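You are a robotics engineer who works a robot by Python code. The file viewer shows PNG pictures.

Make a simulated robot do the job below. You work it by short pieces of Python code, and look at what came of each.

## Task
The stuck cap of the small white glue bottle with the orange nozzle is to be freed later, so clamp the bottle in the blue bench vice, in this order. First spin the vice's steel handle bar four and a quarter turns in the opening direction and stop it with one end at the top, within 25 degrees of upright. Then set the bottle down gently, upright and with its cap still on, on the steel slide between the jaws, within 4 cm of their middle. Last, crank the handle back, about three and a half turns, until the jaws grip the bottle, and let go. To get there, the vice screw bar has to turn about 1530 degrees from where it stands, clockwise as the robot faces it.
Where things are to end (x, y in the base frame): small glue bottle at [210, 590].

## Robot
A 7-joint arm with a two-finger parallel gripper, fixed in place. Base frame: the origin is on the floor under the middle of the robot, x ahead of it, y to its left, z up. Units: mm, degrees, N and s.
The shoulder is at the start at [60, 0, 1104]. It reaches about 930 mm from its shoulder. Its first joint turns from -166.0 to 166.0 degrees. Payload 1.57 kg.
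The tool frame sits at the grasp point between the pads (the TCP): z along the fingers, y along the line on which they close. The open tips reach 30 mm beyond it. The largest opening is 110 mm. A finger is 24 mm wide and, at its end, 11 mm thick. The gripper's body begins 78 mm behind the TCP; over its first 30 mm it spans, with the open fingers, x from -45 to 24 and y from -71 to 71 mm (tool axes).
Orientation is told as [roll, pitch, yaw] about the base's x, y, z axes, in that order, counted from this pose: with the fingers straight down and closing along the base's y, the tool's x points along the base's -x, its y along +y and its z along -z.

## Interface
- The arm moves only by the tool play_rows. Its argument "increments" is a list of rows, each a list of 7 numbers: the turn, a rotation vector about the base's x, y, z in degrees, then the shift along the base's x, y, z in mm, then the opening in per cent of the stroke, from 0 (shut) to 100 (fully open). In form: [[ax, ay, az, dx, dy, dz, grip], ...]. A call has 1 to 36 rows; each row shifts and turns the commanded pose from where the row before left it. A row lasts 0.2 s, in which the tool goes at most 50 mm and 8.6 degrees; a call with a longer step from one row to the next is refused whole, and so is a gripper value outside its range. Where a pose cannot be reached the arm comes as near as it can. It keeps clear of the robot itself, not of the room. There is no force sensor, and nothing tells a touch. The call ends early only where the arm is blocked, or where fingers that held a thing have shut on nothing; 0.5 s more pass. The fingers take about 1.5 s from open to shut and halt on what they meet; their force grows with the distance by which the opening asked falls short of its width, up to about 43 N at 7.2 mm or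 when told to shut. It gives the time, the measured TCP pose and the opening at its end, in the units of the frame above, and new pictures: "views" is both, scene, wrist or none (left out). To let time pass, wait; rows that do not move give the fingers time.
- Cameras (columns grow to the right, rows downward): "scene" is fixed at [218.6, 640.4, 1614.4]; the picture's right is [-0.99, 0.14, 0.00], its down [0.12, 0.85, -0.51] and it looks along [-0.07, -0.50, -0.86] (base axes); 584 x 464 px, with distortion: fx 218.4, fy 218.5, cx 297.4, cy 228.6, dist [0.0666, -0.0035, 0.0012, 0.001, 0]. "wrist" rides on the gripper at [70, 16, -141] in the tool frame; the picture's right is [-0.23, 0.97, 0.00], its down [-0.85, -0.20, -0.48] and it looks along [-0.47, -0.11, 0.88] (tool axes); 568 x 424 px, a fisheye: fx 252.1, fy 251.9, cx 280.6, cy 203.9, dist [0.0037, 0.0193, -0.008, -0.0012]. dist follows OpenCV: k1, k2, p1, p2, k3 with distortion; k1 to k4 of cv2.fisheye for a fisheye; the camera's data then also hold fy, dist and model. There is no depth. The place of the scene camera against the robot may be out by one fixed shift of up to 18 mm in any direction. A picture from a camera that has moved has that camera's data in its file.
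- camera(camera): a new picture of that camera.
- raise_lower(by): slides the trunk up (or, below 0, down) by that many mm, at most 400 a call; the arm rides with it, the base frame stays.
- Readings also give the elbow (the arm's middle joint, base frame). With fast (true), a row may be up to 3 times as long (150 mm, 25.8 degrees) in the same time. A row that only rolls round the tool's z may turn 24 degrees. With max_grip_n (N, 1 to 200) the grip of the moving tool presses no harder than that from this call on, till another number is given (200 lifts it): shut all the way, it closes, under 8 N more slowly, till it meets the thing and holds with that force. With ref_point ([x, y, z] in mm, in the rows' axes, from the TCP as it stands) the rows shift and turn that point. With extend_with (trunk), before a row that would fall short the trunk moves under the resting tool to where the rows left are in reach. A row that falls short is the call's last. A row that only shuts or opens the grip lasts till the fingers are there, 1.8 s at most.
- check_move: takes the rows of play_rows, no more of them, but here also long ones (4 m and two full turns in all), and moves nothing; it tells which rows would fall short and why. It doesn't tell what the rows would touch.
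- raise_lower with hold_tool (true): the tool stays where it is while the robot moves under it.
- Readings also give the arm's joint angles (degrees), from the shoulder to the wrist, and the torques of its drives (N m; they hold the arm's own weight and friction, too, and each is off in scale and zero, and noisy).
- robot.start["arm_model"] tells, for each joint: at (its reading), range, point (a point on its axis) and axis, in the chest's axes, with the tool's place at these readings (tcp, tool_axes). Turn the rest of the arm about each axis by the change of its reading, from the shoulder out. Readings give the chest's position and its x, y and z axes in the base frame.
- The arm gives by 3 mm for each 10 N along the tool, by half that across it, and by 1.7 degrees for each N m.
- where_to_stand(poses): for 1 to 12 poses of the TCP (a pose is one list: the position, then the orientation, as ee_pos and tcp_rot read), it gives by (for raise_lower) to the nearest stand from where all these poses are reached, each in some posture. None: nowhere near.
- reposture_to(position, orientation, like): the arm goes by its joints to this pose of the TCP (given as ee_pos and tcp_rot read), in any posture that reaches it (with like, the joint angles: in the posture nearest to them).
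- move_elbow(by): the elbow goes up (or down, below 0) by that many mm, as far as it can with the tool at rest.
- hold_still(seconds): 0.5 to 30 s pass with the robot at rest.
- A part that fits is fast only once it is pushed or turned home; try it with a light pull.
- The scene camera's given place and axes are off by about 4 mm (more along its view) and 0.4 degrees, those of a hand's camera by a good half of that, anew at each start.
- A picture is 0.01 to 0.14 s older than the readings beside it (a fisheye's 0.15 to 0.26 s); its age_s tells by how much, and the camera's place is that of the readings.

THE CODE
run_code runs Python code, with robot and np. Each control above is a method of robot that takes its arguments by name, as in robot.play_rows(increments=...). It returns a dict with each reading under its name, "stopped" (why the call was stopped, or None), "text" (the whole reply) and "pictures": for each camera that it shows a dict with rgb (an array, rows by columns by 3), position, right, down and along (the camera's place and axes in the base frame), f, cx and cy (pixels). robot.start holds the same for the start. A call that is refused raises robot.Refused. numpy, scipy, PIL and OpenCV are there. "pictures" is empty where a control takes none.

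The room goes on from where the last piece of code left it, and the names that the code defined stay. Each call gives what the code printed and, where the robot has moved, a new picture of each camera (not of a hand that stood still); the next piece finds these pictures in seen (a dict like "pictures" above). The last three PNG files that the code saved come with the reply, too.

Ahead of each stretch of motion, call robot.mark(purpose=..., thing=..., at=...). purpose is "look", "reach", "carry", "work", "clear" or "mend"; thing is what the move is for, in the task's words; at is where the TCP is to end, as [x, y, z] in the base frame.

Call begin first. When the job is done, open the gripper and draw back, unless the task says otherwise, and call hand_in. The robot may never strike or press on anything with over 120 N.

Request:
begin()

```text
The code runs in /workdir/runs/start0.
clock: 0.0
ee_pos: [464.0, 102.9, 1166.5]
tcp_rot: [-0.2, 0.0, 0.0]
width: 110.1
joint angles: [-14.5, -15.6, 35.4, 72.8, 1.1, 87.4, 13.4]
joint torques: [0.27, -10.25, -13.09, -9.01, -0.05, 0.09, -0.02]
elbow: [103.3, 13.3, 1391.2]
trunk travel left (down, up): [-511.0, 79.0]
chest position: [0.3, 0.6, 1103.7]
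chest axes: [[1.0, 0.0002, 0.0], [-0.0002, 1.0, -0.0001], [0.0, 0.0001, 1.0]]
at 0 s; pictures: scene, wrist
```

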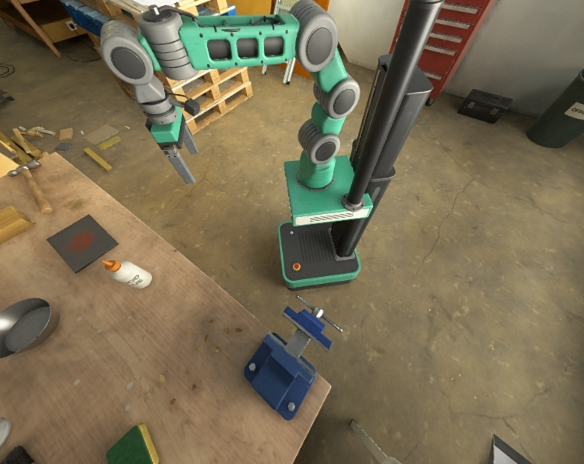

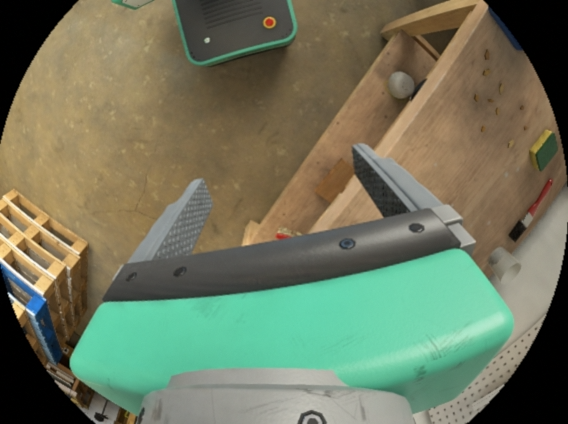

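```python
import cv2, json
from PIL import Image
s=robot.start
print({k:v for k,v in s.items() if k not in('pictures',)})
for k,p in s['pictures'].items():
    print(k,{a:b for a,b in p.items() if a!='rgb'})
def crop(p,box,name,sc=6):
    im=Image.fromarray(p['rgb'] if isinstance(p,dict) else p).crop(box)
    im=im.resize((im.width*sc,im.height*sc),Image.BICUBIC); im.save(name)
sp=s['pictures']['scene']
crop(sp,(230,280,370,430),'a.png',7)
crop(sp,(80,230,180,310),'b.png',8)
crop(sp,(0,0,584,464),'c.png',2)
```

```text
{'stopped': None, 'text': 'clock: 0.0\nee_pos: [464.0, 102.9, 1166.5]\ntcp_rot: [-0.2, 0.0, 0.0]\nwidth: 110.1\njoint angles: [-14.5, -15.6, 35.4, 72.8, 1.1, 87.4, 13.4]\njoint torques: [0.27, -10.25, -13.09, -9.01, -0.05, 0.09, -0.02]\nelbow: [103.3, 13.3, 1391.2]\ntrunk travel left (down, up): [-511.0, 79.0]\nchest position: [0.3, 0.6, 1103.7]\nchest axes: [[1.0, 0.0002, 0.0], [-0.0002, 1.0, -0.0001], [0.0, 0.0001, 1.0]]', 'clock': 0.0, 'ee_pos': [464.0, 102.9, 1166.5], 'tcp_rot': [-0.2, 0.0, 0.0], 'width': 110.1, 'joint angles': [-14.5, -15.6, 35.4, 72.8, 1.1, 87.4, 13.4], 'joint torques': [0.27, -10.25, -13.09, -9.01, -0.05, 0.09, -0.02], 'elbow': [103.3, 13.3, 1391.2], 'trunk travel left (down, up)': [-511.0, 79.0], 'chest position': [0.3, 0.6, 1103.7], 'chest axes': [[1.0, 0.0002, 0.0], [-0.0002, 1.0, -0.0001], [0.0, 0.0001, 1.0]], 'arm_model': {'at': [-14.51, -15.58, 35.4, 72.8, 1.13, 87.37, 13.38], 'range': [[-164.0, 164.0], [-84.0, 118.0], [-26.0, 95.0], [2.0, 147.0], [-84.0, 84.0], [-115.0, 115.0], [-172.0, 172.0]], 'point': [[60.0, -0.1, -164.0], [60.0, -0.1, 0.1], [19.3, -10.6, 150.7], [104.4, 11.4, 285.3], [389.4, 85.2, 308.9], [464.5, 103.0, 305.4], [464.5, 103.0, 235.4]], 'axis': [[0.0, 0.0001, -1.0], [-0.2506, 0.9681, 0.0001], [-0.2506, 0.9681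, 0.0001], [-0.2506, 0.9681, 0.0001], [-0.0443, -0.0114, -0.999], [-0.2315, 0.9728, -0.0008], [0.0003, -0.0008, -1.0]], 'slides': [False, False, False, False, False, False, False], 'tcp': [464.5, 102.8, 62.4], 'tool_axes': [[-1.0, -0.0001, -0.0003], [-0.0001, 1.0, -0.0008], [0.0003, -0.0008, -1.0]]}}
scene {'position': array([ 218.6,  640.4, 1614.4]), 'right': array([-0.9899,  0.1415,  0.    ]), 'down': array([ 0.122 ,  0.8541, -0.5056]), 'along': array([-0.0715, -0.5005, -0.8628]), 'f': 218.4, 'cx': 297.4, 'cy': 228.6, 'fy': 218.5, 'dist': array([ 0.0666, -0.0035,  0.0012,  0.001 ,  0.    ]), 'model': 'radial', 'age_s': 0.108}
wrist {'position': array([ 394.8,  119.4, 1307. ]), 'right': array([ 0.2262,  0.9741, -0.0021]), 'down': array([ 0.8548, -0.1975,  0.4798]), 'along': array([ 0.467 , -0.1103, -0.8774]), 'f': 252.1, 'cx': 280.6, 'cy': 203.9, 'fy': 251.9, 'dist': array([ 0.0037,  0.0193, -0.008 , -0.0012]), 'model': 'fisheye', 'age_s': 0.216}
at 0 s; pictures: a.png, b.png, c.png
```

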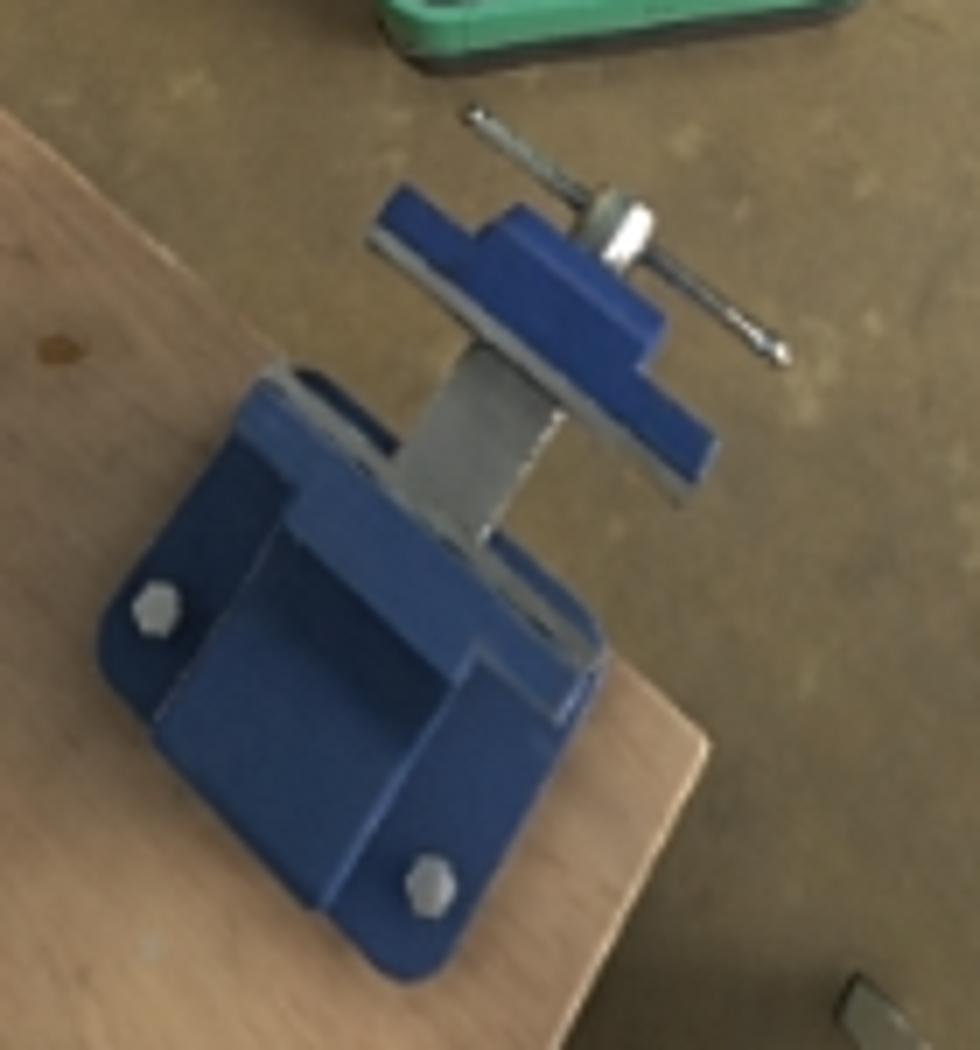

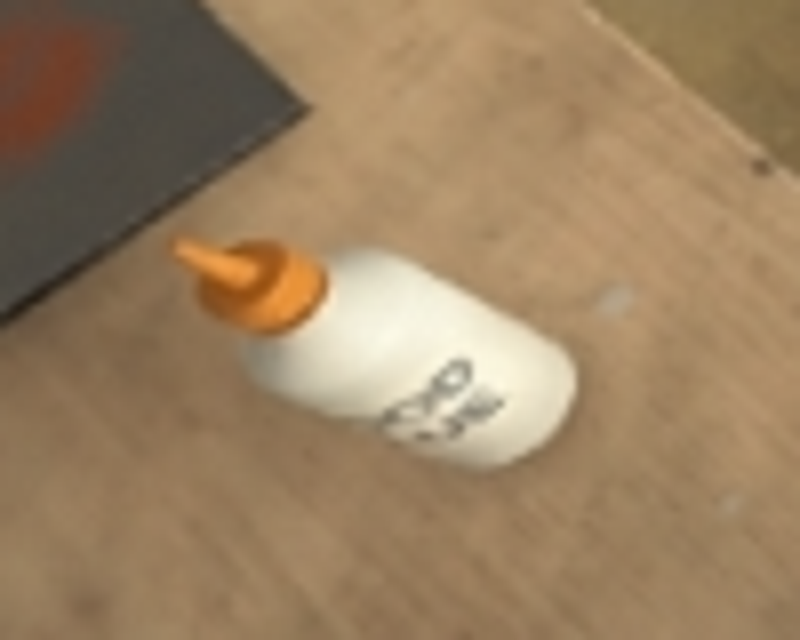

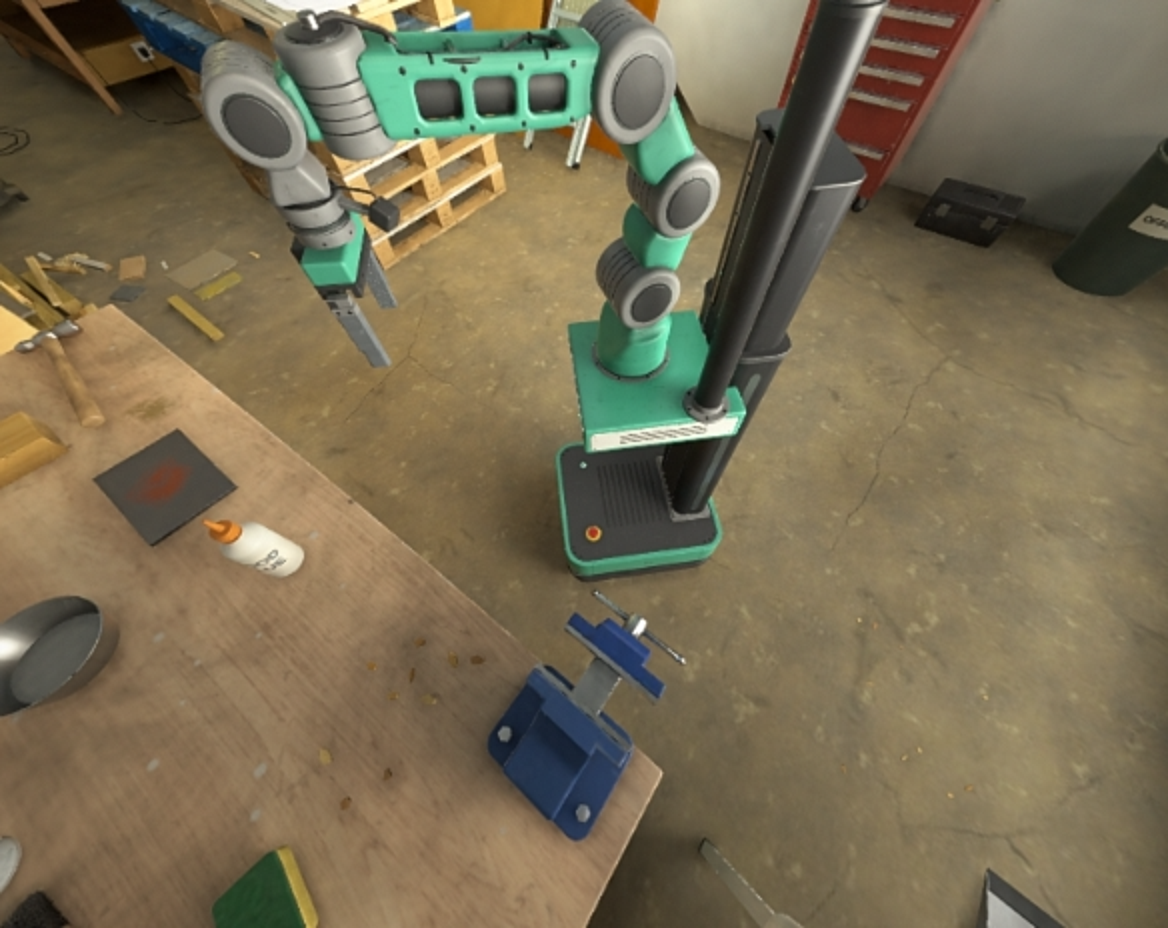

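```python
from scipy.spatial.transform import Rotation as Rot
from scipy.optimize import least_squares
np.set_printoptions(precision=2,suppress=True,linewidth=160)
def Kof(p): return np.array([[p['f'],0,p['cx']],[0,p['fy'],p['cy']],[0,0,1.]])
def Rc(p):
    M=np.array([p['right'],p['down'],p['along']],float).T
    u,_,vt=np.linalg.svd(M); return u@vt
def ray(p,uv):
    a=np.array(uv,float).reshape(-1,1,2)
    if p['model']=='fisheye': n=cv2.fisheye.undistortPoints(a,Kof(p),np.array(p['dist'],float))
    else: n=cv2.undistortPointsIter(a,Kof(p),np.array(p['dist'],float),None,None,(3,100,1e-9))
    n=n.reshape(-1,2); d=np.c_[n,np.ones(len(n))]@Rc(p).T
    d/=np.linalg.norm(d,axis=1)[:,None]
    return d[0] if np.ndim(uv)==1 else d
def proj(p,X):
    X=np.array(X,float); c=(X.reshape(-1,3)-p['position'])@Rc(p)
    if p['model']=='fisheye':
        r=np.hypot(c[:,0],c[:,1]); th=np.arctan2(r,c[:,2]); k=p['dist']
        td=th*(1+k[0]*th**2+k[1]*th**4+k[2]*th**6+k[3]*th**8)
        o=np.c_[p['f']*td*c[:,0]/r+p['cx'],p['fy']*td*c[:,1]/r+p['cy']]
    else: o=cv2.projectPoints(c,np.zeros(3),np.zeros(3),Kof(p),np.array(p['dist'],float))[0].reshape(-1,2)
    return o[0] if X.ndim==1 else o
def onz(p,uv,z):
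    d=ray(p,uv); return p['position']+d*(z-p['position'][2])/d[2]
def tri(obs):
    A=np.zeros((3,3));b=np.zeros(3)
    for p,uv in obs:
        d=ray(p,uv);M=np.eye(3)-np.outer(d,d);A+=M;b+=M@p['position']
    X=np.linalg.solve(A,b)
    return X,[np.round(proj(p,X)-uv,1) for p,uv in obs]
def avg(cam,n=8):
    ps=[robot.camera(camera=cam)['pictures'][cam] for i in range(n)]
    p=dict(ps[-1]); p['rgb']=np.mean([q['rgb'].astype(float) for q in ps],0).round().astype(np.uint8); return p
from PIL import ImageDraw
def gcrop(p,box,name,sc=8,step=10,pts=None,lines=None):
    im=Image.fromarray(p['rgb']).crop(box); im=im.resize((im.width*sc,im.height*sc),Image.BICUBIC)
    d=ImageDraw.Draw(im)
    f=lambda u,v:((u-box[0]+.5)*sc,(v-box[1]+.5)*sc)
    if step:
      for u in range(-(-box[0]//step)*step,box[2],step):
        x=f(u,0)[0]; d.line([x,0,x,8],fill=(255,255,0)); d.text((x+2,8),str(u),fill=(255,255,0))
        for v in range(-(-box[1]//step)*step,box[3],step):
            y=f(0,v)[1]; d.rectangle([x-1,y-1,x,y],fill=(255,255,0))
      for v in range(-(-box[1]//step)*step,box[3],step):
        y=f(0,v)[1]; d.line([0,y,8,y],fill=(255,255,0)); d.text((10,y-5),str(v),fill=(255,255,0))
    if pts is not None:
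        for q in proj(p,np.array(pts).reshape(-1,3)):
            x,y=f(*q); d.ellipse([x-2,y-2,x+2,y+2],outline=(255,0,0))
    if lines is not None:
        for L in lines:
            d.line([f(*q) for q in proj(p,np.array(L))],fill=(255,0,0))
    im.save(name)
S0=avg('scene'); W0=avg('wrist')
gcrop(W0,(400,0,568,200),'a.png',5)
gcrop(S0,(90,290,290,464),'b.png',5)
gcrop(S0,(270,285,350,365),'c.png',12,5)
print(robot.camera(camera='scene')['text'])
```

```text
taken
at 0 s; pictures: a.png, b.png, c.png
```

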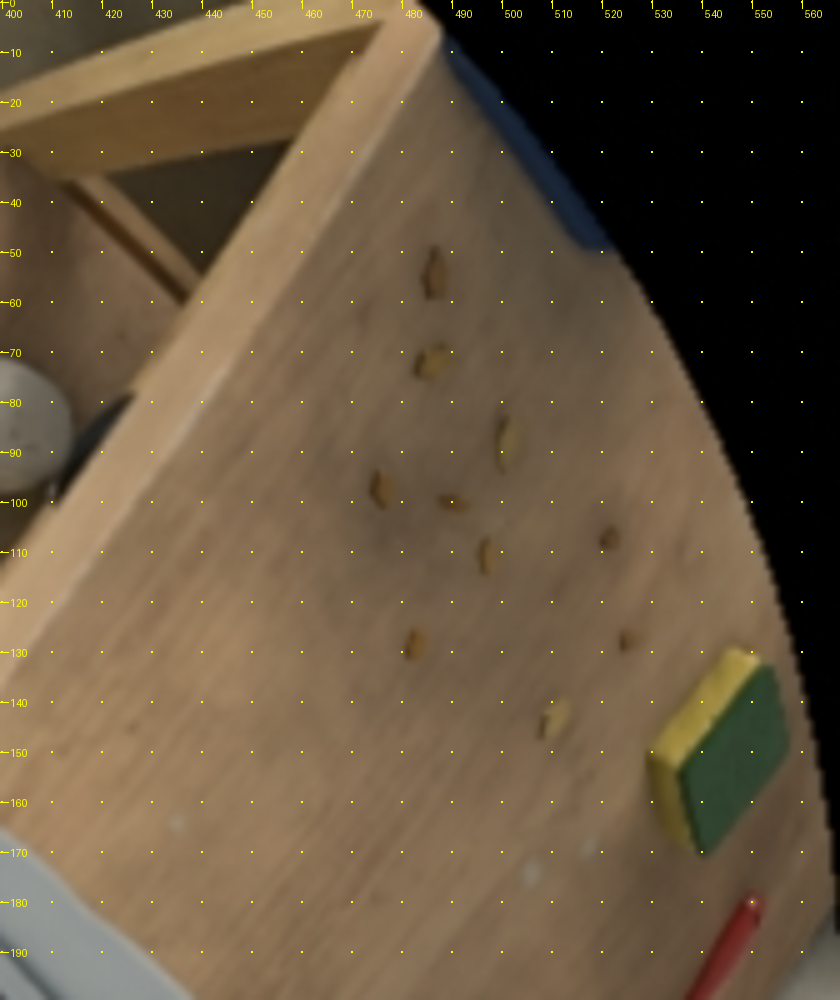

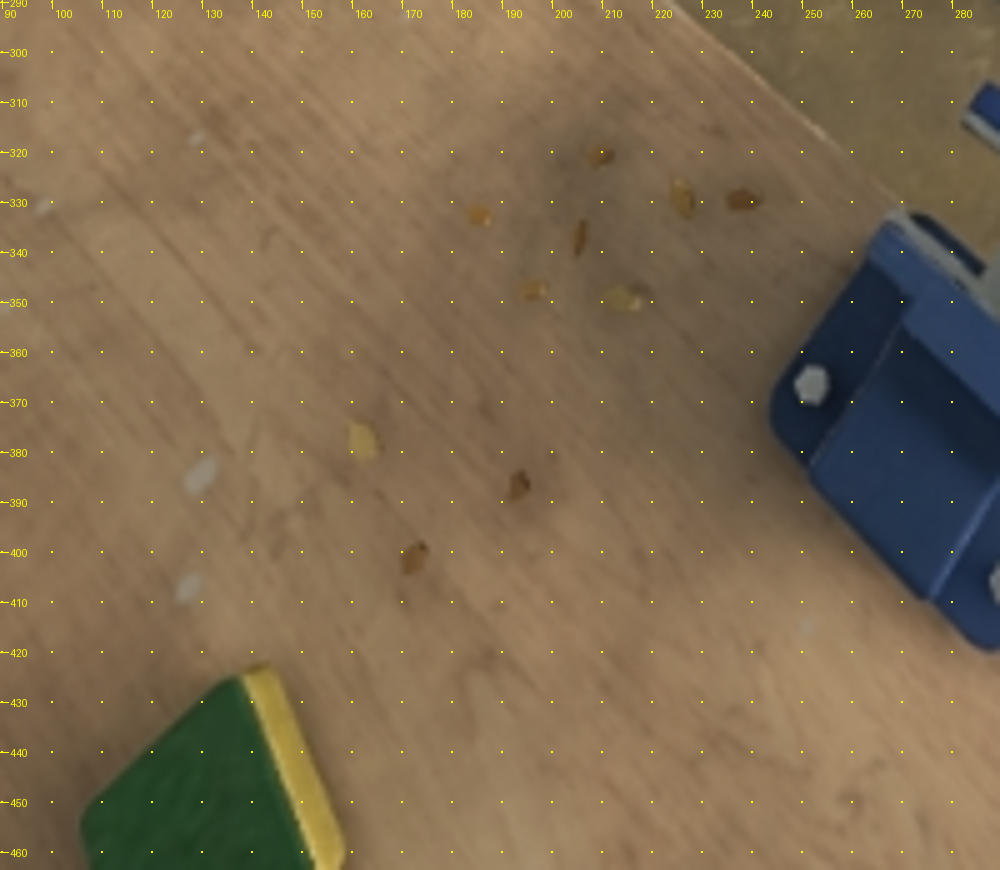

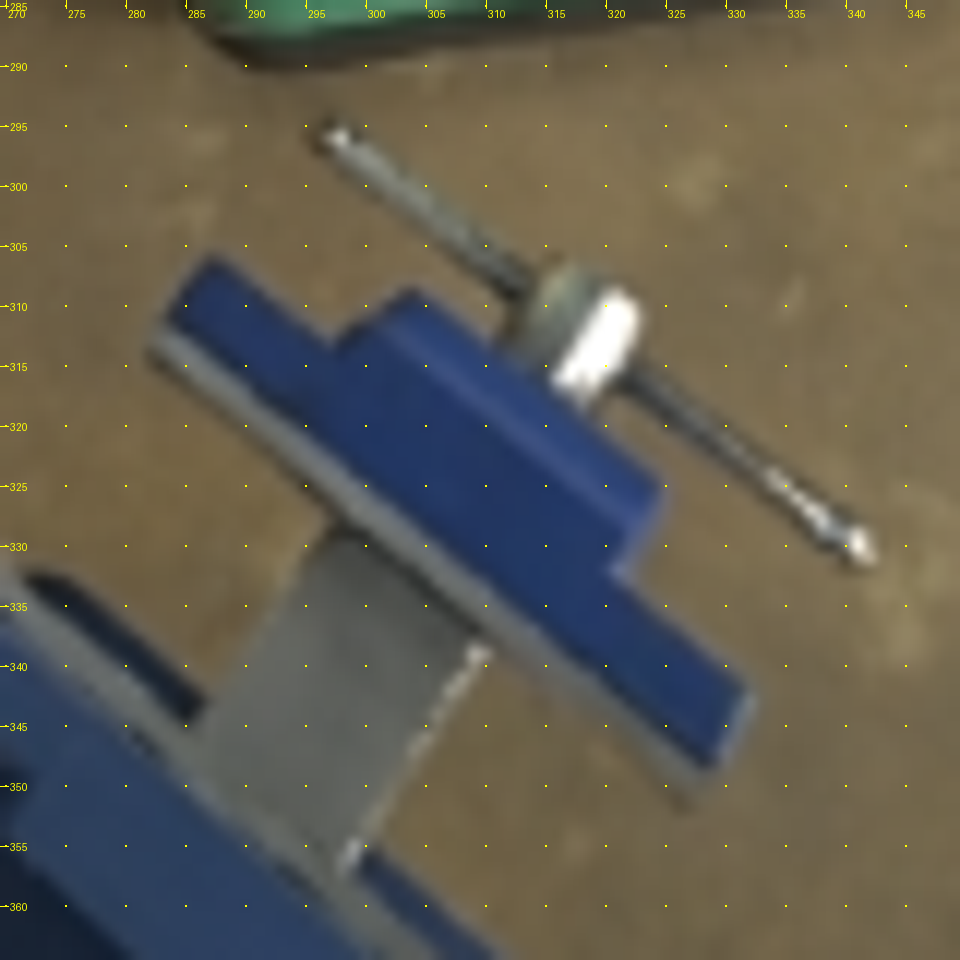

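```python
pairs=[((238.3,329.6),(486.5,54.3)),((226,329.2),(486,72)),((214.5,349.3),(501,88)),((209.6,320.8),(475.7,97.3)),((205.7,337),(490,100)),((196.3,347.8),(496.8,110.8)),((185.5,332.7),(482.6,128.3)),((193.4,386.6),(521.5,107)),((172.5,401.2),(525.2,127.7)),((162.2,377.8),(510.7,143.3)),((129.6,384.5),(506,174.2)),((127.2,407.2),(517.4,169)),((129,317),(435,164.3))]
for a,b in pairs: print(tri([(S0,a),(W0,b)]))
for z in (880,900,920,940,960,980,1000):
    print(z,'bar',onz(S0,(297,296),z),onz(S0,(340.8,330),z),'hub',onz(S0,(318,312.3),z),'slide',onz(S0,(297.5,343),z))
gcrop(S0,(235,295,345,425),'a.png',8,5)
gcrop(S0,(140,100,220,200),'b.png',10,5)
```

```text
(array([385.65, 538.72, 877.75]), [array([-0.1,  0. ]), array([-0.1, -0.2])])
(array([422.19, 532.02, 878.75]), [array([-0.2,  0.1]), array([-0.1, -0.3])])
(array([454.79, 579.33, 877.15]), [array([-0.8,  0.3]), array([-0.3, -1. ])])
(array([473.66, 500.21, 876.63]), [array([-0.4,  0.1]), array([-0.2, -0.5])])
(array([481.18, 543.21, 877.04]), [array([-0.3,  0.1]), array([-0.1, -0.4])])
(array([505.78, 566.74, 876.11]), [array([-0.4,  0.1]), array([-0.1, -0.5])])
(array([541.29, 521.74, 876.62]), [array([-0.4,  0.1]), array([-0.1, -0.5])])
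(array([500.88, 655.84, 878.84]), [array([-0.1,  0. ]), array([-0. , -0.1])])
(array([551.04, 676.95, 878.08]), [array([-0.8,  0.2]), array([-0.2, -0.7])])
(array([585.66, 622.42, 878.47]), [array([-0.5,  0.1]), array([-0.1, -0.4])])
(array([666.25, 621.97, 876.66]), [array([-0.4,  0.1]), array([-0.1, -0.4])])
(array([659.83, 668.6 , 875.56]), [array([-0.5,  0.1]), array([-0.1, -0.4])])
(array([675.42, 438.45, 843.21]), [array([20.2, -4. ]), array([ 7.6, 19.9])])
880 bar [195.32 467.75 880.  ] [ 78.21 584.19 880.  ] hub [136.74 526.22 880.  ] slide [212.7  600.03 880.  ]
900 bar [195.96 472.46 900.  ] [ 82.04 585.72 900.  ] hub [138.97 529.33 900.  ] slide [212.86 601.13 900.  ]
920 bar [196.59 477.16 920.  ] [ 85.86 587.26 920.  ] hub [141.2  532.44 920.  ] slide [213.02 602.23 920.  ]
940 bar [197.22 481.86 940.  ] [ 89.68 588.79 940.  ] hub [143.43 535.55 940.  ] slide [213.18 603.32 940.  ]
960 bar [197.86 486.56 960.  ] [ 93.51 590.32 960.  ] hub [145.66 538.65 960.  ] slide [213.34 604.42 960.  ]
980 bar [198.49 491.26 980.  ] [ 97.33 591.85 980.  ] hub [147.89 541.76 980.  ] slide [213.51 605.52 980.  ]
1000 bar [ 199.12  495.96 1000.  ] [ 101.15  593.38 1000.  ] hub [ 150.12  544.87 1000.  ] slide [ 213.67  606.62 1000.  ]
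at 0 s; pictures: a.png, b.png
```

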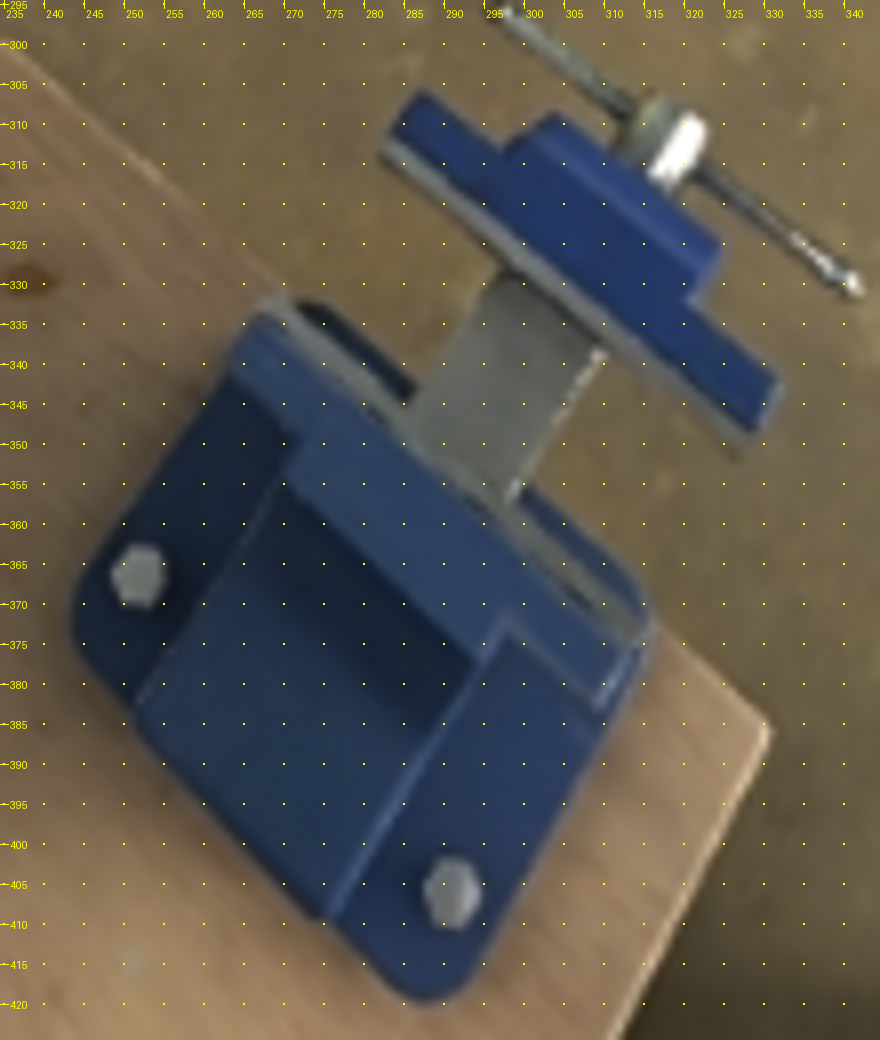

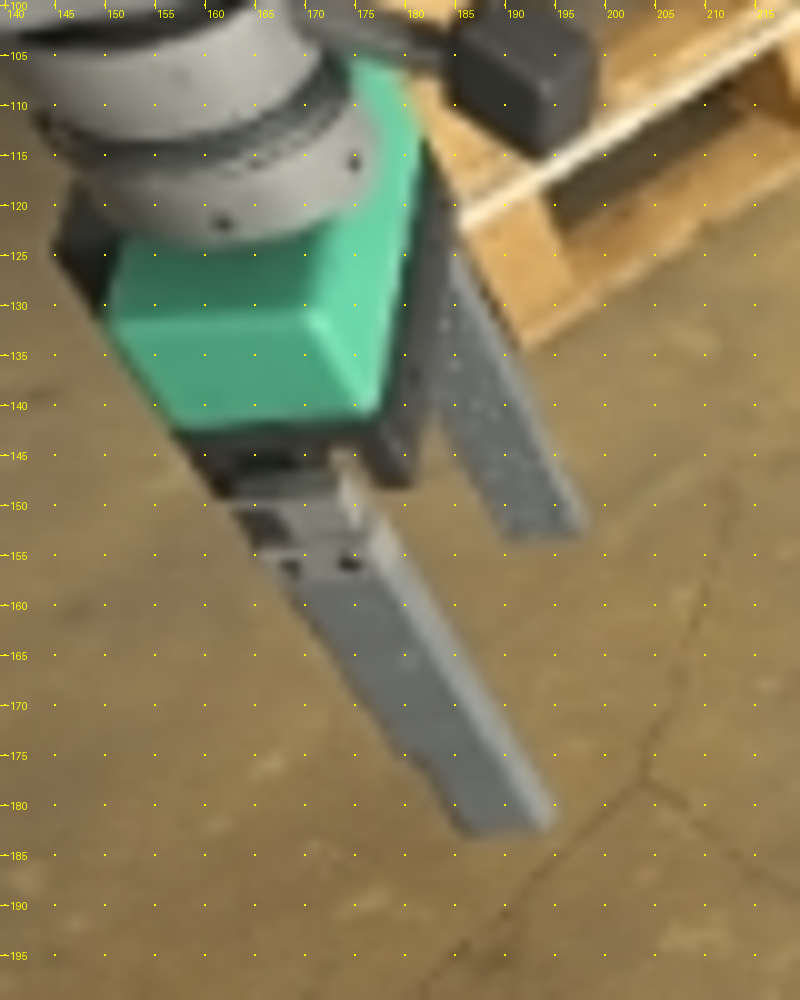

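```python
ZB=877
print('edge',[onz(S0,q,ZB) for q in [(56,152.5),(150,232),(225,290.5),(254,316),(330.7,385.7),(311,424)]])
for z in (960,980,1000):
    a,b,c,d=[onz(S0,q,z) for q in [(281.7,313),(327.3,351.3),(269.3,331.3),(315,373.3)]]
    print(z,a,b,c,d,np.linalg.norm(a-b),np.linalg.norm(a-c),np.linalg.norm(b-d),np.degrees(np.arctan2(*(b-a)[1::-1])),np.degrees(np.arctan2(*(d-c)[1::-1])),(a+b+c+d)/4)
R0=np.diag([-1.,1,-1])
def Rtool(rpy): return Rot.from_euler('xyz',rpy,degrees=True).as_matrix()@R0
def rpy_of(R): return Rot.from_matrix(R@R0.T).as_euler('xyz',degrees=True)
R=Rtool(s['tcp_rot']);P=np.array(s['ee_pos'])
tips=[P+R@np.array([x,y,30]) for x in(-12,12) for y in(-66,-55,55,66)]
gcrop(S0,(160,130,220,200),'a.png',12,5,pts=tips)
gcrop(S0,(95,250,160,295),'b.png',16,5)
gcrop(W0,(150,120,420,260),'c.png',4,20,pts=tips)
AM=s['arm_model']
def fk(q,chest=np.array([0.3,0.6,1103.7]),all=False):
    Rr=np.eye(3);t=np.zeros(3);pts=[];axs=[]
    for i in range(7):
        a=np.array(AM['axis'][i]);a=a/np.linalg.norm(a);p=np.array(AM['point'][i])
        pts.append(Rr@p+t+chest);axs.append(Rr@a)
        Ri=Rot.from_rotvec(a*np.radians(q[i]-AM['at'][i])).as_matrix()
        t=Rr@(p-Ri@p)+t;Rr=Rr@Ri
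    o=(Rr@np.array(AM['tcp'])+t+chest,Rr@np.array(AM['tool_axes']).T)
    return o+(np.array(pts),np.array(axs)) if all else o
lo,hi=np.array(AM['range']).T
def ik(P,R,q0,chest=np.array([0.3,0.6,1103.7]),w=0.02):
    def f(q):
        p,r=fk(q,chest);return np.r_[p-P,300*Rot.from_matrix(r@R.T).as_rotvec(),w*(q-q0)]
    r=least_squares(f,np.clip(q0,lo+.1,hi-.1),bounds=(lo,hi));return r.x,np.linalg.norm(r.fun[:6])
print(fk(s['joint angles']))
```

```text
edge [array([1182.34, -338.06,  877.  ]), array([711.21, 148.04, 877.  ]), array([429.35, 414.22, 877.  ]), array([337.27, 507.58, 877.  ]), array([138.3 , 709.24, 877.  ]), array([203.98, 774.56, 877.  ])]
960 [246.89 526.16 960.  ] [140.1  633.03 960.  ] [284.54 566.67 960.  ] [179.95 673.32 960.  ] 151.0808428256168 55.303968456463544 56.67078966083353 134.97889799916712 134.44056151018026 [212.87 599.8  960.  ]
980 [246.03 529.65 980.  ] [142.5  633.25 980.  ] [282.53 568.92 980.  ] [181.13 672.32 980.  ] 146.4634576536848 53.61374937160834 54.93879731178609 134.97889799916712 134.44056151018023 [213.05 601.04 980.  ]
1000 [ 245.16  533.14 1000.  ] [ 144.9   633.48 1000.  ] [ 280.51  571.18 1000.  ] [ 182.31  671.31 1000.  ] 141.84607248175263 51.92353028675304 53.206804962738644 134.97889799916715 134.44056151018023 [ 213.22  602.28 1000.  ]
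(array([ 464.66,  103.34, 1166.25]), array([[-1., -0.,  0.],
       [-0.,  1., -0.],
       [-0., -0., -1.]]))
at 0 s; pictures: a.png, b.png, c.png
```

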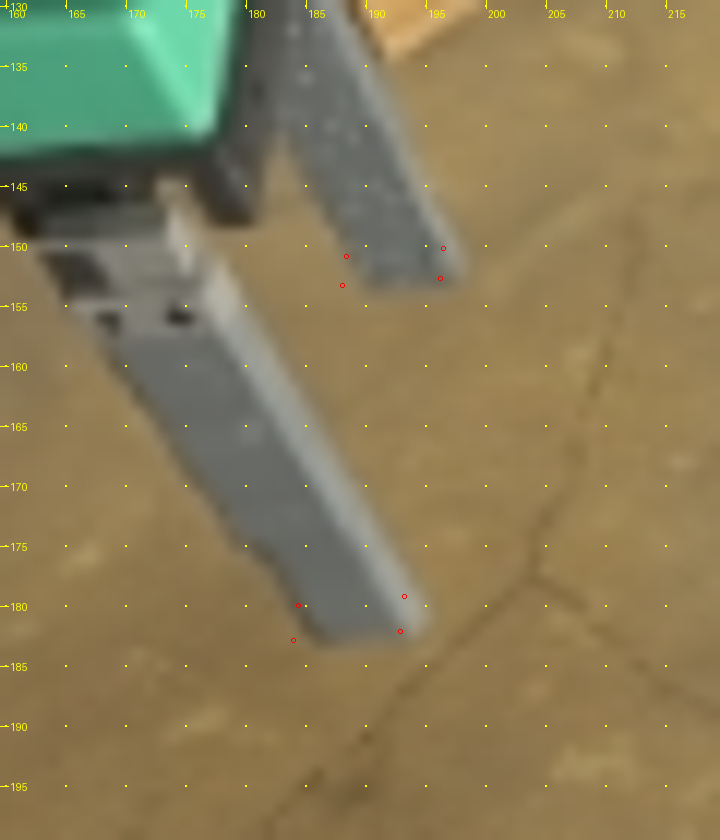

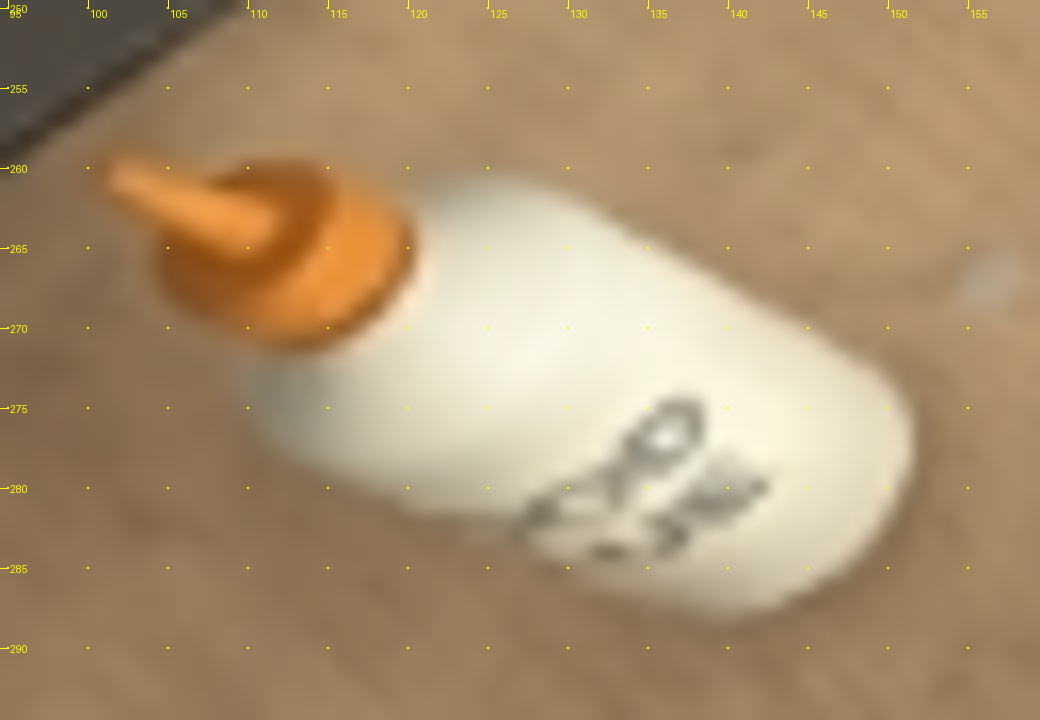

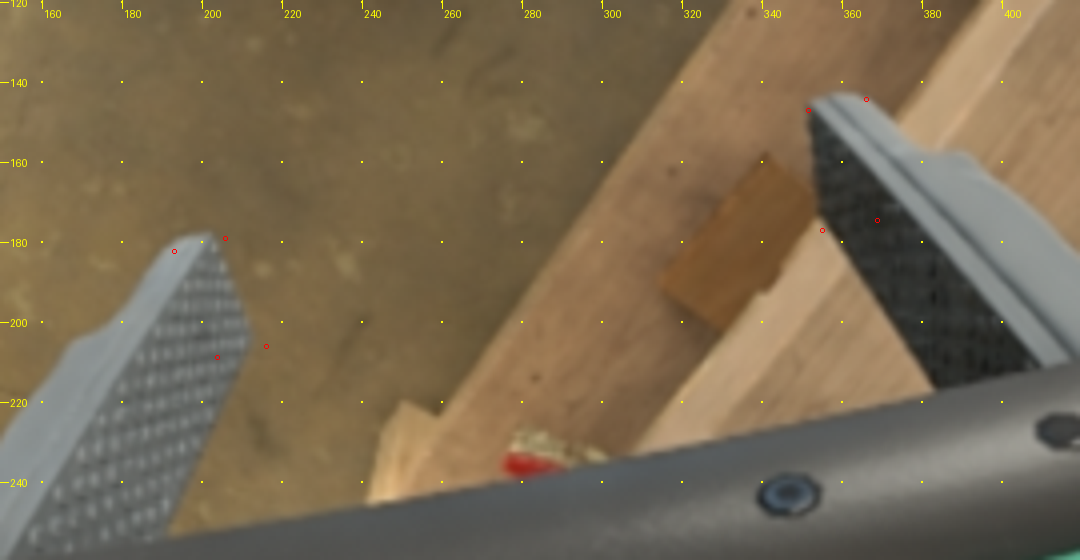

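```python
rim=np.array([onz(S0,q,ZB+3) for q in [(149,272.7),(151,275),(151.7,277.5),(151,280.5),(149,283.5),(146,286.2),(142.5,287.8),(139.5,288.2)]])
def linedist(p,uv,c):
    d=ray(p,uv)[:2];d/=np.linalg.norm(d);v=c-p['position'][:2];return abs(v[0]*d[1]-v[1]*d[0])
sil=[(132,262.7),(137,265.6),(145,270.3),(120,281.2),(128,284),(134,286.5)]
r=least_squares(lambda x:np.r_[np.linalg.norm(rim[:,:2]-x[:2],axis=1)-x[2]+1,[linedist(S0,q,x[:2])-x[2] for q in sil]],[700,350,28]);print(r.x,r.fun)
bc=r.x[:2]
for q in [(102,260.3),(110,264.3),(114,266),(121,270)]:
    rr=least_squares(lambda z:proj(S0,[*bc,z[0]])-q,[1000]);print(q,rr.x-ZB,rr.fun)
A=np.array([np.cos(np.radians(45)),np.sin(np.radians(45)),0]);U=np.array([0,0,1.]);Rt=np.cross(A,U)
H=np.array([148,532,925.])
def Rz_x(z,x):
    z=z/np.linalg.norm(z);x=x-z*(x@z);x/=np.linalg.norm(x);return np.c_[x,np.cross(z,x),z]
for ch in (1103.7,1000,900,800):
  for tilt in (0,15):
    z=A*np.cos(np.radians(tilt))-U*np.sin(np.radians(tilt));Rr=Rz_x(z,-U)
    print('chest',ch,'tilt',tilt,rpy_of(Rr))
    q=np.array([-100,10,50,80,50,-30,0.])
    for th in range(0,360,90):
        Pp=H-22*A+55*(np.cos(np.radians(th))*U+np.sin(np.radians(th))*Rt)
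        q,e=ik(Pp,Rr,q,np.array([0,0,ch]));print('  ',th,q,round(e,1))
Rr=Rz_x(A,-U)
print(robot.where_to_stand(poses=[[*(H-22*A+55*(np.cos(t)*U+np.sin(t)*Rt)),*rpy_of(Rr)] for t in np.radians([0,90,180,270])])['text'])
```

```text
[695.29 337.31  27.61] [ 0.3  -0.74 -0.32 -0.16 -0.15  0.45  0.51  0.35  0.63  0.33 -0.31  0.54 -0.7  -0.72]
(102, 260.3) [176.36] [-0.01  0.03]
(110, 264.3) [148.36] [ 0.06 -0.13]
(114, 266) [133.85] [-0.02  0.04]
(121, 270) [105.23] [ 0.23 -0.48]
solution.py:74: UserWarning: Gimbal lock detected. Setting third angle to zero since it is not possible to uniquely determine all angles.
chest 1103.7 tilt 0 [ 45. -90.   0.]
   0 [-118.41   11.53   71.3    72.59   82.93  -15.05   64.49] 0.0
   90 [-115.44   10.01   87.07   65.72   84.    -18.65   71.82] 0.0
   180 [-118.44   31.73   82.57   45.02   84.    -15.47   68.51] 0.0
   270 [-120.64   27.67   76.87   44.91   82.59  -12.33   58.65] 0.0
chest 1103.7 tilt 15 [ -0. -75.  45.]
   0 [-116.25    0.23   62.29   86.18   67.31   -7.51   54.69] 0.0
   90 [-112.98    1.11   69.22   89.57   67.68  -14.54   64.08] 0.0
   180 [-116.4    20.04   67.05   72.99   69.17  -11.62   65.47] 0.0
   270 [-118.85   18.35   60.8    70.25   68.82   -5.71   56.19] 0.0
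chest 1000 tilt 0 [ 45. -90.   0.]
   0 [-118.31   -4.88   63.63   85.01   79.95  -13.39   52.58] 0.0
   90 [-115.37   -5.7    71.32   89.84   81.57  -17.8    64.14] 0.0
   180 [-118.42   13.72   69.89   73.01   83.26  -15.18   65.71] 0.0
   270 [-120.62   13.37   62.7    69.2    81.69  -11.78   54.41] 0.0
chest 1000 tilt 15 [ -0. -75.  45.]
   0 [-116.15  -11.69   53.4    93.15   66.17   -2.09   41.91] 0.0
   90 [-112.69  -15.15   59.58  101.41   64.82   -9.09   50.83] 0.0
   180 [-116.27    2.06   61.27   86.58   67.47   -7.97   55.83] 0.0
   270 [-118.8     4.39   54.46   79.87   68.13   -1.81   46.21] 0.0
chest 900 tilt 0 [ 45. -90.   0.]
   0 [-118.17  -14.63   53.76   90.46   76.88  -10.63   38.35] 0.0
   90 [-115.16  -19.61   60.33  100.03   77.13  -15.24   49.01] 0.0
   180 [-118.33   -2.44   62.71   85.4    80.41  -13.7    54.51] 0.0
   270 [-120.55    1.26   55.21   77.59   79.5    -9.99   43.14] 0.0
chest 900 tilt 15 [ -0. -75.  45.]
   0 [-116.18  -18.03   45.27   92.4    66.43    4.06   27.98] 0.0
   90 [-112.52  -25.55   50.5   104.45   63.26   -1.97   35.94] 0.0
   180 [-116.16  -10.61   53.98   93.01   66.23   -2.71   43.31] 0.0
   270 [-118.81   -4.2    47.15   82.71   68.27    3.06   34.1 ] 0.0
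chest 800 tilt 0 [ 45. -90.   0.]
   0 [-118.04  -19.18   44.58   88.49   74.42   -6.78   22.95] 0.0
   90 [-114.89  -27.94   50.03  101.6    73.05  -10.99   32.04] 0.0
   180 [-118.19  -13.45   54.     90.76   77.21  -11.     40.07] 0.0
   270 [-120.46   -5.77   46.68   79.44   77.39   -7.28   29.54] 0.0
chest 800 tilt 15 [ -0. -75.  45.]
   0 [-116.34  -18.95   37.81   85.02   68.41   10.21   13.35] 0.0
   90 [-112.58  -30.09   42.99   99.72   63.79    5.58   20.93] 0.0
   180 [-116.17  -18.07   46.8    92.28   66.34    3.51   29.24] 0.0
   270 [-118.91   -7.7    39.67   79.07   69.73    8.37   20.4 ] 0.0
by: None
at 0 s; pictures: scene, wrist
```

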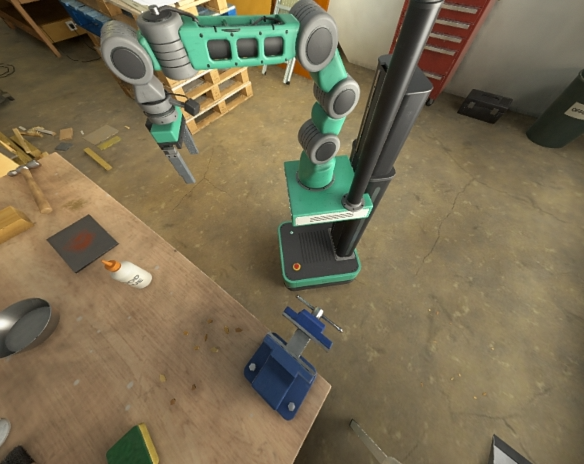

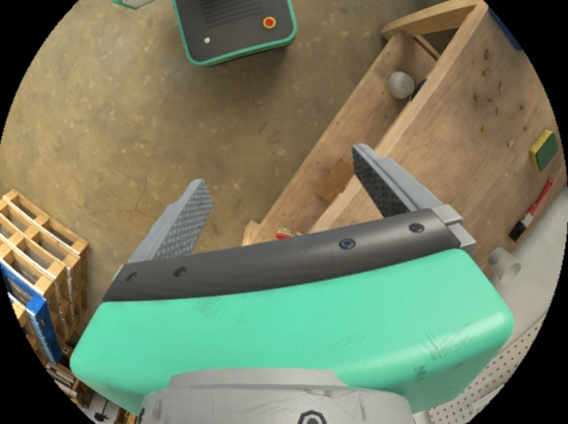

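```python
import warnings;warnings.filterwarnings('ignore')
def Rdir(yaw,tilt,roll=0):
    y,t=np.radians([yaw,tilt]);z=np.array([np.cos(y)*np.cos(t),np.sin(y)*np.cos(t),-np.sin(t)])
    x=np.array([-np.cos(y)*np.sin(t),-np.sin(y)*np.sin(t),-np.cos(t)])
    return Rz_x(z,x)@Rot.from_euler('z',roll,degrees=True).as_matrix()
for yaw in (45,50,55,60,65,70,80):
  for tilt in (0,15,30):
    Rr=Rdir(yaw,tilt)
    ps=[[*(H-10*A-30*Rr[:,2]+55*(np.cos(t)*U+np.sin(t)*Rt)),*rpy_of(Rr)] for t in np.radians(np.arange(0,360,45))]
    q,e=ik(np.array(ps[6][:3]),Rr,np.array([-100,10,50,80,50,-30,0.]))
    print(yaw,tilt,robot.where_to_stand(poses=ps)['text'],q,round(e,1))
Rr=Rdir(45,0)
print(robot.check_move(increments=[[*Rot.from_matrix(Rr@R.T).as_rotvec(degrees=True),*(H-40*A-P),0]])['text'])
print([onz(S0,(353,203),z) for z in (900,930,950)])
```

```text
45 0 by: None [-123.28   25.82   80.09   43.71   84.    -10.08   59.08] 0.1
45 15 by: None [-121.37   16.09   61.12   72.47   70.18   -3.78   57.22] 0.0
45 30 by: None [-116.37    6.82   53.96   80.98   55.5     5.29   48.37] 0.0
50 0 by: None [-122.36   26.65   69.23   61.84   83.12  -16.28   66.73] 0.0
50 15 by: None [-120.16   11.22   63.49   77.03   67.13   -9.56   57.16] 0.0
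50 30 by: None [-114.83    2.89   54.61   85.78   51.61    0.21   46.52] 0.0
55 0 by: None [-120.96   21.5    73.8    64.34   81.17  -22.45   67.88] 0.0
55 15 by: None [-118.47    6.78   65.3    81.46   63.86  -15.72   56.31] 0.0
55 30 by: None [-112.8    -0.55   54.75   90.41   47.36   -4.97   43.83] 0.0
60 0 by: None [-119.03   16.38   78.3    66.39   78.97  -29.12   68.19] 0.0
60 15 by: None [-116.18    2.79   66.49   85.77   60.1   -22.23   54.46] 0.0
60 30 by: None [-110.22   -3.49   54.39   94.81   42.54  -10.14   40.17] 0.0
65 0 by: None [-116.48   11.13   82.74   68.05   76.12  -36.3    67.34] 0.0
65 15 by: None [-113.17   -0.65   66.91   90.04   55.43  -29.06   51.31] 0.0
65 30 by: 0.0 [-106.98   -5.9    53.58   98.89   36.89  -15.18   35.34] 0.0
70 0 by: None [-113.2     5.65   86.9    69.61   71.92  -43.94   64.81] 0.0
70 15 by: -100.0 [-109.28   -3.32   66.21   94.39   49.21  -36.13   46.31] 0.0
70 30 by: 0.0 [-103.01   -7.76   52.44  102.52   30.11  -19.85   29.14] 0.0
80 0 by: -100.0 [-103.37   -4.32   89.9    76.23   54.14  -60.7    50.34] 0.0
80 15 by: 0.0 [-97.29  -4.59  59.2  104.22  26.57 -50.05  25.58] 0.0
80 30 by: 0.0 [-92.74 -10.13  50.39 107.43  12.32 -26.53  12.02] 0.0
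would fall short: row 1 (row 1: the arm would meet the robot's body; short by 180.0 mm and 31.0 degrees; no clear posture reaches the last pose from here; it does with the tool turned by [-15.0, 15.0, 21.0] degrees about the base axes; with extend_with the robot looks for a place from which the rows are in reach)
[array([-80.34, 138.86, 900.  ]), array([-67.78, 159.92, 930.  ]), array([-59.41, 173.97, 950.  ])]
at 0 s; pictures: scene, wrist
```

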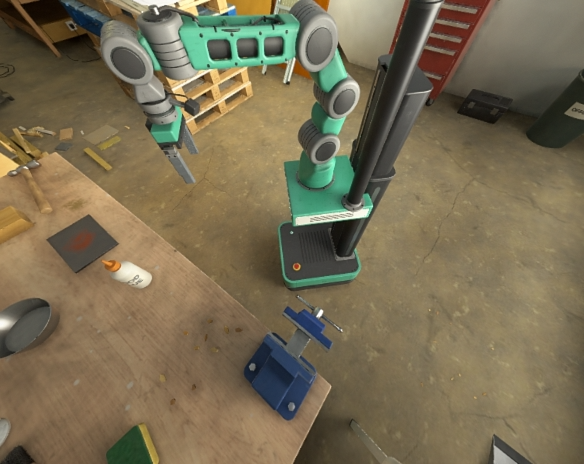

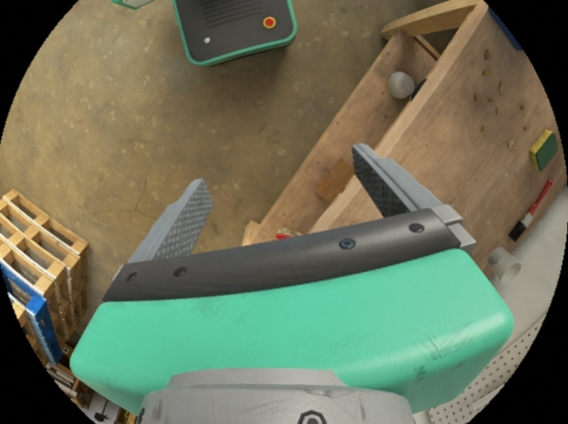

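```python
import time
t0=time.time()
def lean(Rr): return np.degrees(np.arccos(Rr[:,2]@A))
for th in (0,90,180,270):
  for tilt in (0,10,20,30):
    out=[]
    for yaw in (48,52,56,60,64,68,72,76):
        Rr=Rdir(yaw,tilt);t=np.radians(th)
        Pp=H-15*A-30*Rr[:,2]+57*(np.cos(t)*U+np.sin(t)*Rt)
        out.append((yaw,robot.where_to_stand(poses=[[*Pp,*rpy_of(Rr)]])['by']))
    print(th,tilt,out,round(time.time()-t0))
```

```text
0 0 [(48, None), (52, None), (56, None), (60, None), (64, 0.0), (68, 0.0), (72, 0.0), (76, 0.0)] 1
0 10 [(48, None), (52, None), (56, None), (60, None), (64, None), (68, 0.0), (72, 0.0), (76, 0.0)] 2
0 20 [(48, None), (52, None), (56, None), (60, None), (64, 0.0), (68, 0.0), (72, 0.0), (76, 0.0)] 3
0 30 [(48, None), (52, None), (56, None), (60, 0.0), (64, 0.0), (68, 0.0), (72, 0.0), (76, 0.0)] 4
90 0 [(48, None), (52, None), (56, 0.0), (60, -100.0), (64, -100.0), (68, -100.0), (72, -100.0), (76, -100.0)] 5
90 10 [(48, None), (52, None), (56, None), (60, 0.0), (64, 0.0), (68, 0.0), (72, 0.0), (76, 0.0)] 6
90 20 [(48, None), (52, None), (56, None), (60, 0.0), (64, 0.0), (68, 0.0), (72, 0.0), (76, 0.0)] 7
90 30 [(48, None), (52, 0.0), (56, 0.0), (60, 0.0), (64, 0.0), (68, 0.0), (72, 0.0), (76, 0.0)] 8
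180 0 [(48, None), (52, None), (56, None), (60, None), (64, 0.0), (68, 0.0), (72, 0.0), (76, 0.0)] 9
180 10 [(48, None), (52, None), (56, None), (60, None), (64, None), (68, 0.0), (72, 0.0), (76, 0.0)] 10
180 20 [(48, None), (52, None), (56, None), (60, None), (64, -100.0), (68, 0.0), (72, 0.0), (76, 0.0)] 11
180 30 [(48, None), (52, None), (56, None), (60, 0.0), (64, 0.0), (68, 0.0), (72, 0.0), (76, 0.0)] 12
270 0 [(48, None), (52, None), (56, None), (60, None), (64, None), (68, 0.0), (72, 0.0), (76, 0.0)] 13
270 10 [(48, None), (52, None), (56, None), (60, None), (64, None), (68, None), (72, -200.0), (76, 0.0)] 14
270 20 [(48, None), (52, None), (56, None), (60, None), (64, None), (68, None), (72, 0.0), (76, 0.0)] 15
270 30 [(48, None), (52, None), (56, None), (60, None), (64, None), (68, 0.0), (72, 0.0), (76, 0.0)] 16
at 0 s; pictures: scene, wrist
```

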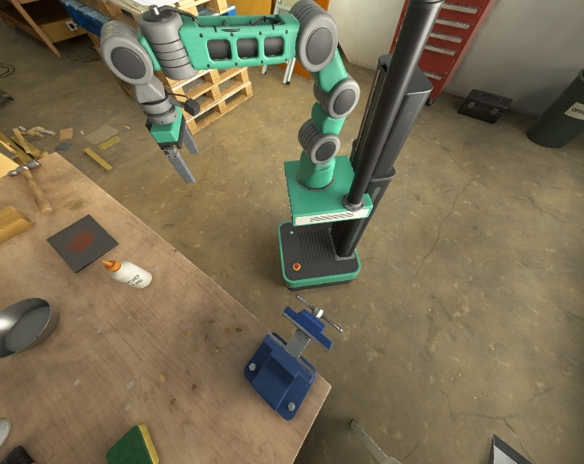

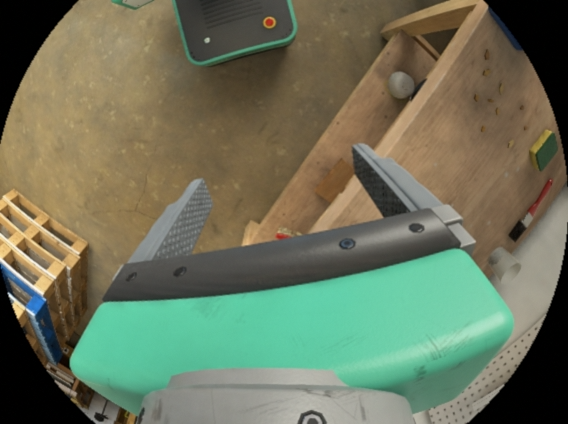

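```python
from scipy.spatial.transform import Slerp, RotationSpline
from scipy.interpolate import CubicSpline, PchipInterpolator
CP=np.array(s['ee_pos']);CR=Rtool(s['tcp_rot']);LAST=s
def rows_of(poses,grip,P0=None,R0_=None):
    p=CP if P0 is None else P0;r=CR if R0_ is None else R0_;out=[]
    for i,(pp,rr) in enumerate(poses):
        g=grip[i] if np.ndim(grip) else grip
        out.append([float(v) for v in [*Rot.from_matrix(rr@r.T).as_rotvec(degrees=True),*(pp-p),g]]);p,r=pp,rr
    return out
def path(wps,vmax=42,wmax=7.5,start=None,ramp=2.5):
    wps=[start or (CP,CR)]+list(wps)
    Ps=np.array([w[0] for w in wps],float);Rs=Rot.from_matrix([w[1] for w in wps])
    d=[max(np.linalg.norm(Ps[i+1]-Ps[i])/vmax,np.degrees((Rs[i+1]*Rs[i].inv()).magnitude())/wmax,1e-3) for i in range(len(wps)-1)]
    u=np.r_[0,np.cumsum(d)];fp=PchipInterpolator(u,Ps);fr=Slerp(u,Rs)
    uu=np.linspace(0,u[-1],600);pp=fp(uu);rr=fr(uu)
    c=np.r_[0,np.cumsum(np.maximum(np.linalg.norm(np.diff(pp,axis=0),axis=1)/vmax,np.degrees((rr[1:]*rr[:-1].inv()).magnitude())/wmax))]
    n=max(1,int(c[-1]))
    while True:
        k=np.arange(n);v=np.minimum(1,np.minimum(k+1,n-k)/ramp)
        if v.sum()>=c[-1]:break
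        n+=1
    us=np.clip(np.interp(np.cumsum(v)/v.sum()*c[-1],c,uu),0,u[-1])
    return [(fp(x),fr(x).as_matrix()) for x in us]
def check(poses,grip=0): return robot.check_move(increments=rows_of(poses,grip))['text']
def play(poses,grip,**kw):
    global CP,CR,LAST
    r=robot.play_rows(increments=rows_of(poses,grip),**kw);LAST=r
    CP,CR=poses[-1]
    e=np.array(r['ee_pos'])-CP;er=Rot.from_matrix(Rtool(r['tcp_rot'])@CR.T).as_rotvec(degrees=True)
    print(r['text']);print('stopped',r['stopped'],'err',e,er);return r
w1=(np.array([310,395,1070.]),Rdir(64,55))
ps=path([w1]);t=check(ps);print(len(ps),t)
if 'would fall short' not in t or 'no row' in t.lower():
    robot.mark(purpose='reach',thing="vice's steel handle bar",at=[float(v) for v in w1[0]])
    play(ps,0)
    W1=avg('wrist');S1=avg('scene')
    c=proj(W1,H+40*A).astype(int);gcrop(W1,(c[0]-90,c[1]-90,c[0]+90,c[1]+90),'a.png',6)
```

```text
12 every row is in reach
clock: 3.0
ee_pos: [310.0, 395.8, 1068.1]
tcp_rot: [0.1, -34.7, 64.0]
width: 0.1
joint angles: [-53.4, -38.0, 50.6, 99.3, -7.3, 33.6, -4.6]
joint torques: [0.6, -6.25, -12.1, -9.38, -0.23, -0.79, 0.03]
elbow: [47.3, -21.1, 1372.0]
joints allow a turn about the tool's z of: [170.0, -160.0]
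trunk travel left (down, up): [-511.0, 79.0]
chest position: [0.3, 0.5, 1103.7]
chest axes: [[1.0, 0.0, 0.0], [0.0, 1.0, 0.0], [0.0, 0.0, 1.0]]
stopped None err [ 0.   0.8 -1.9] [-0.23  0.21  0.06]
at 3 s; pictures: scene, wrist, a.png
```

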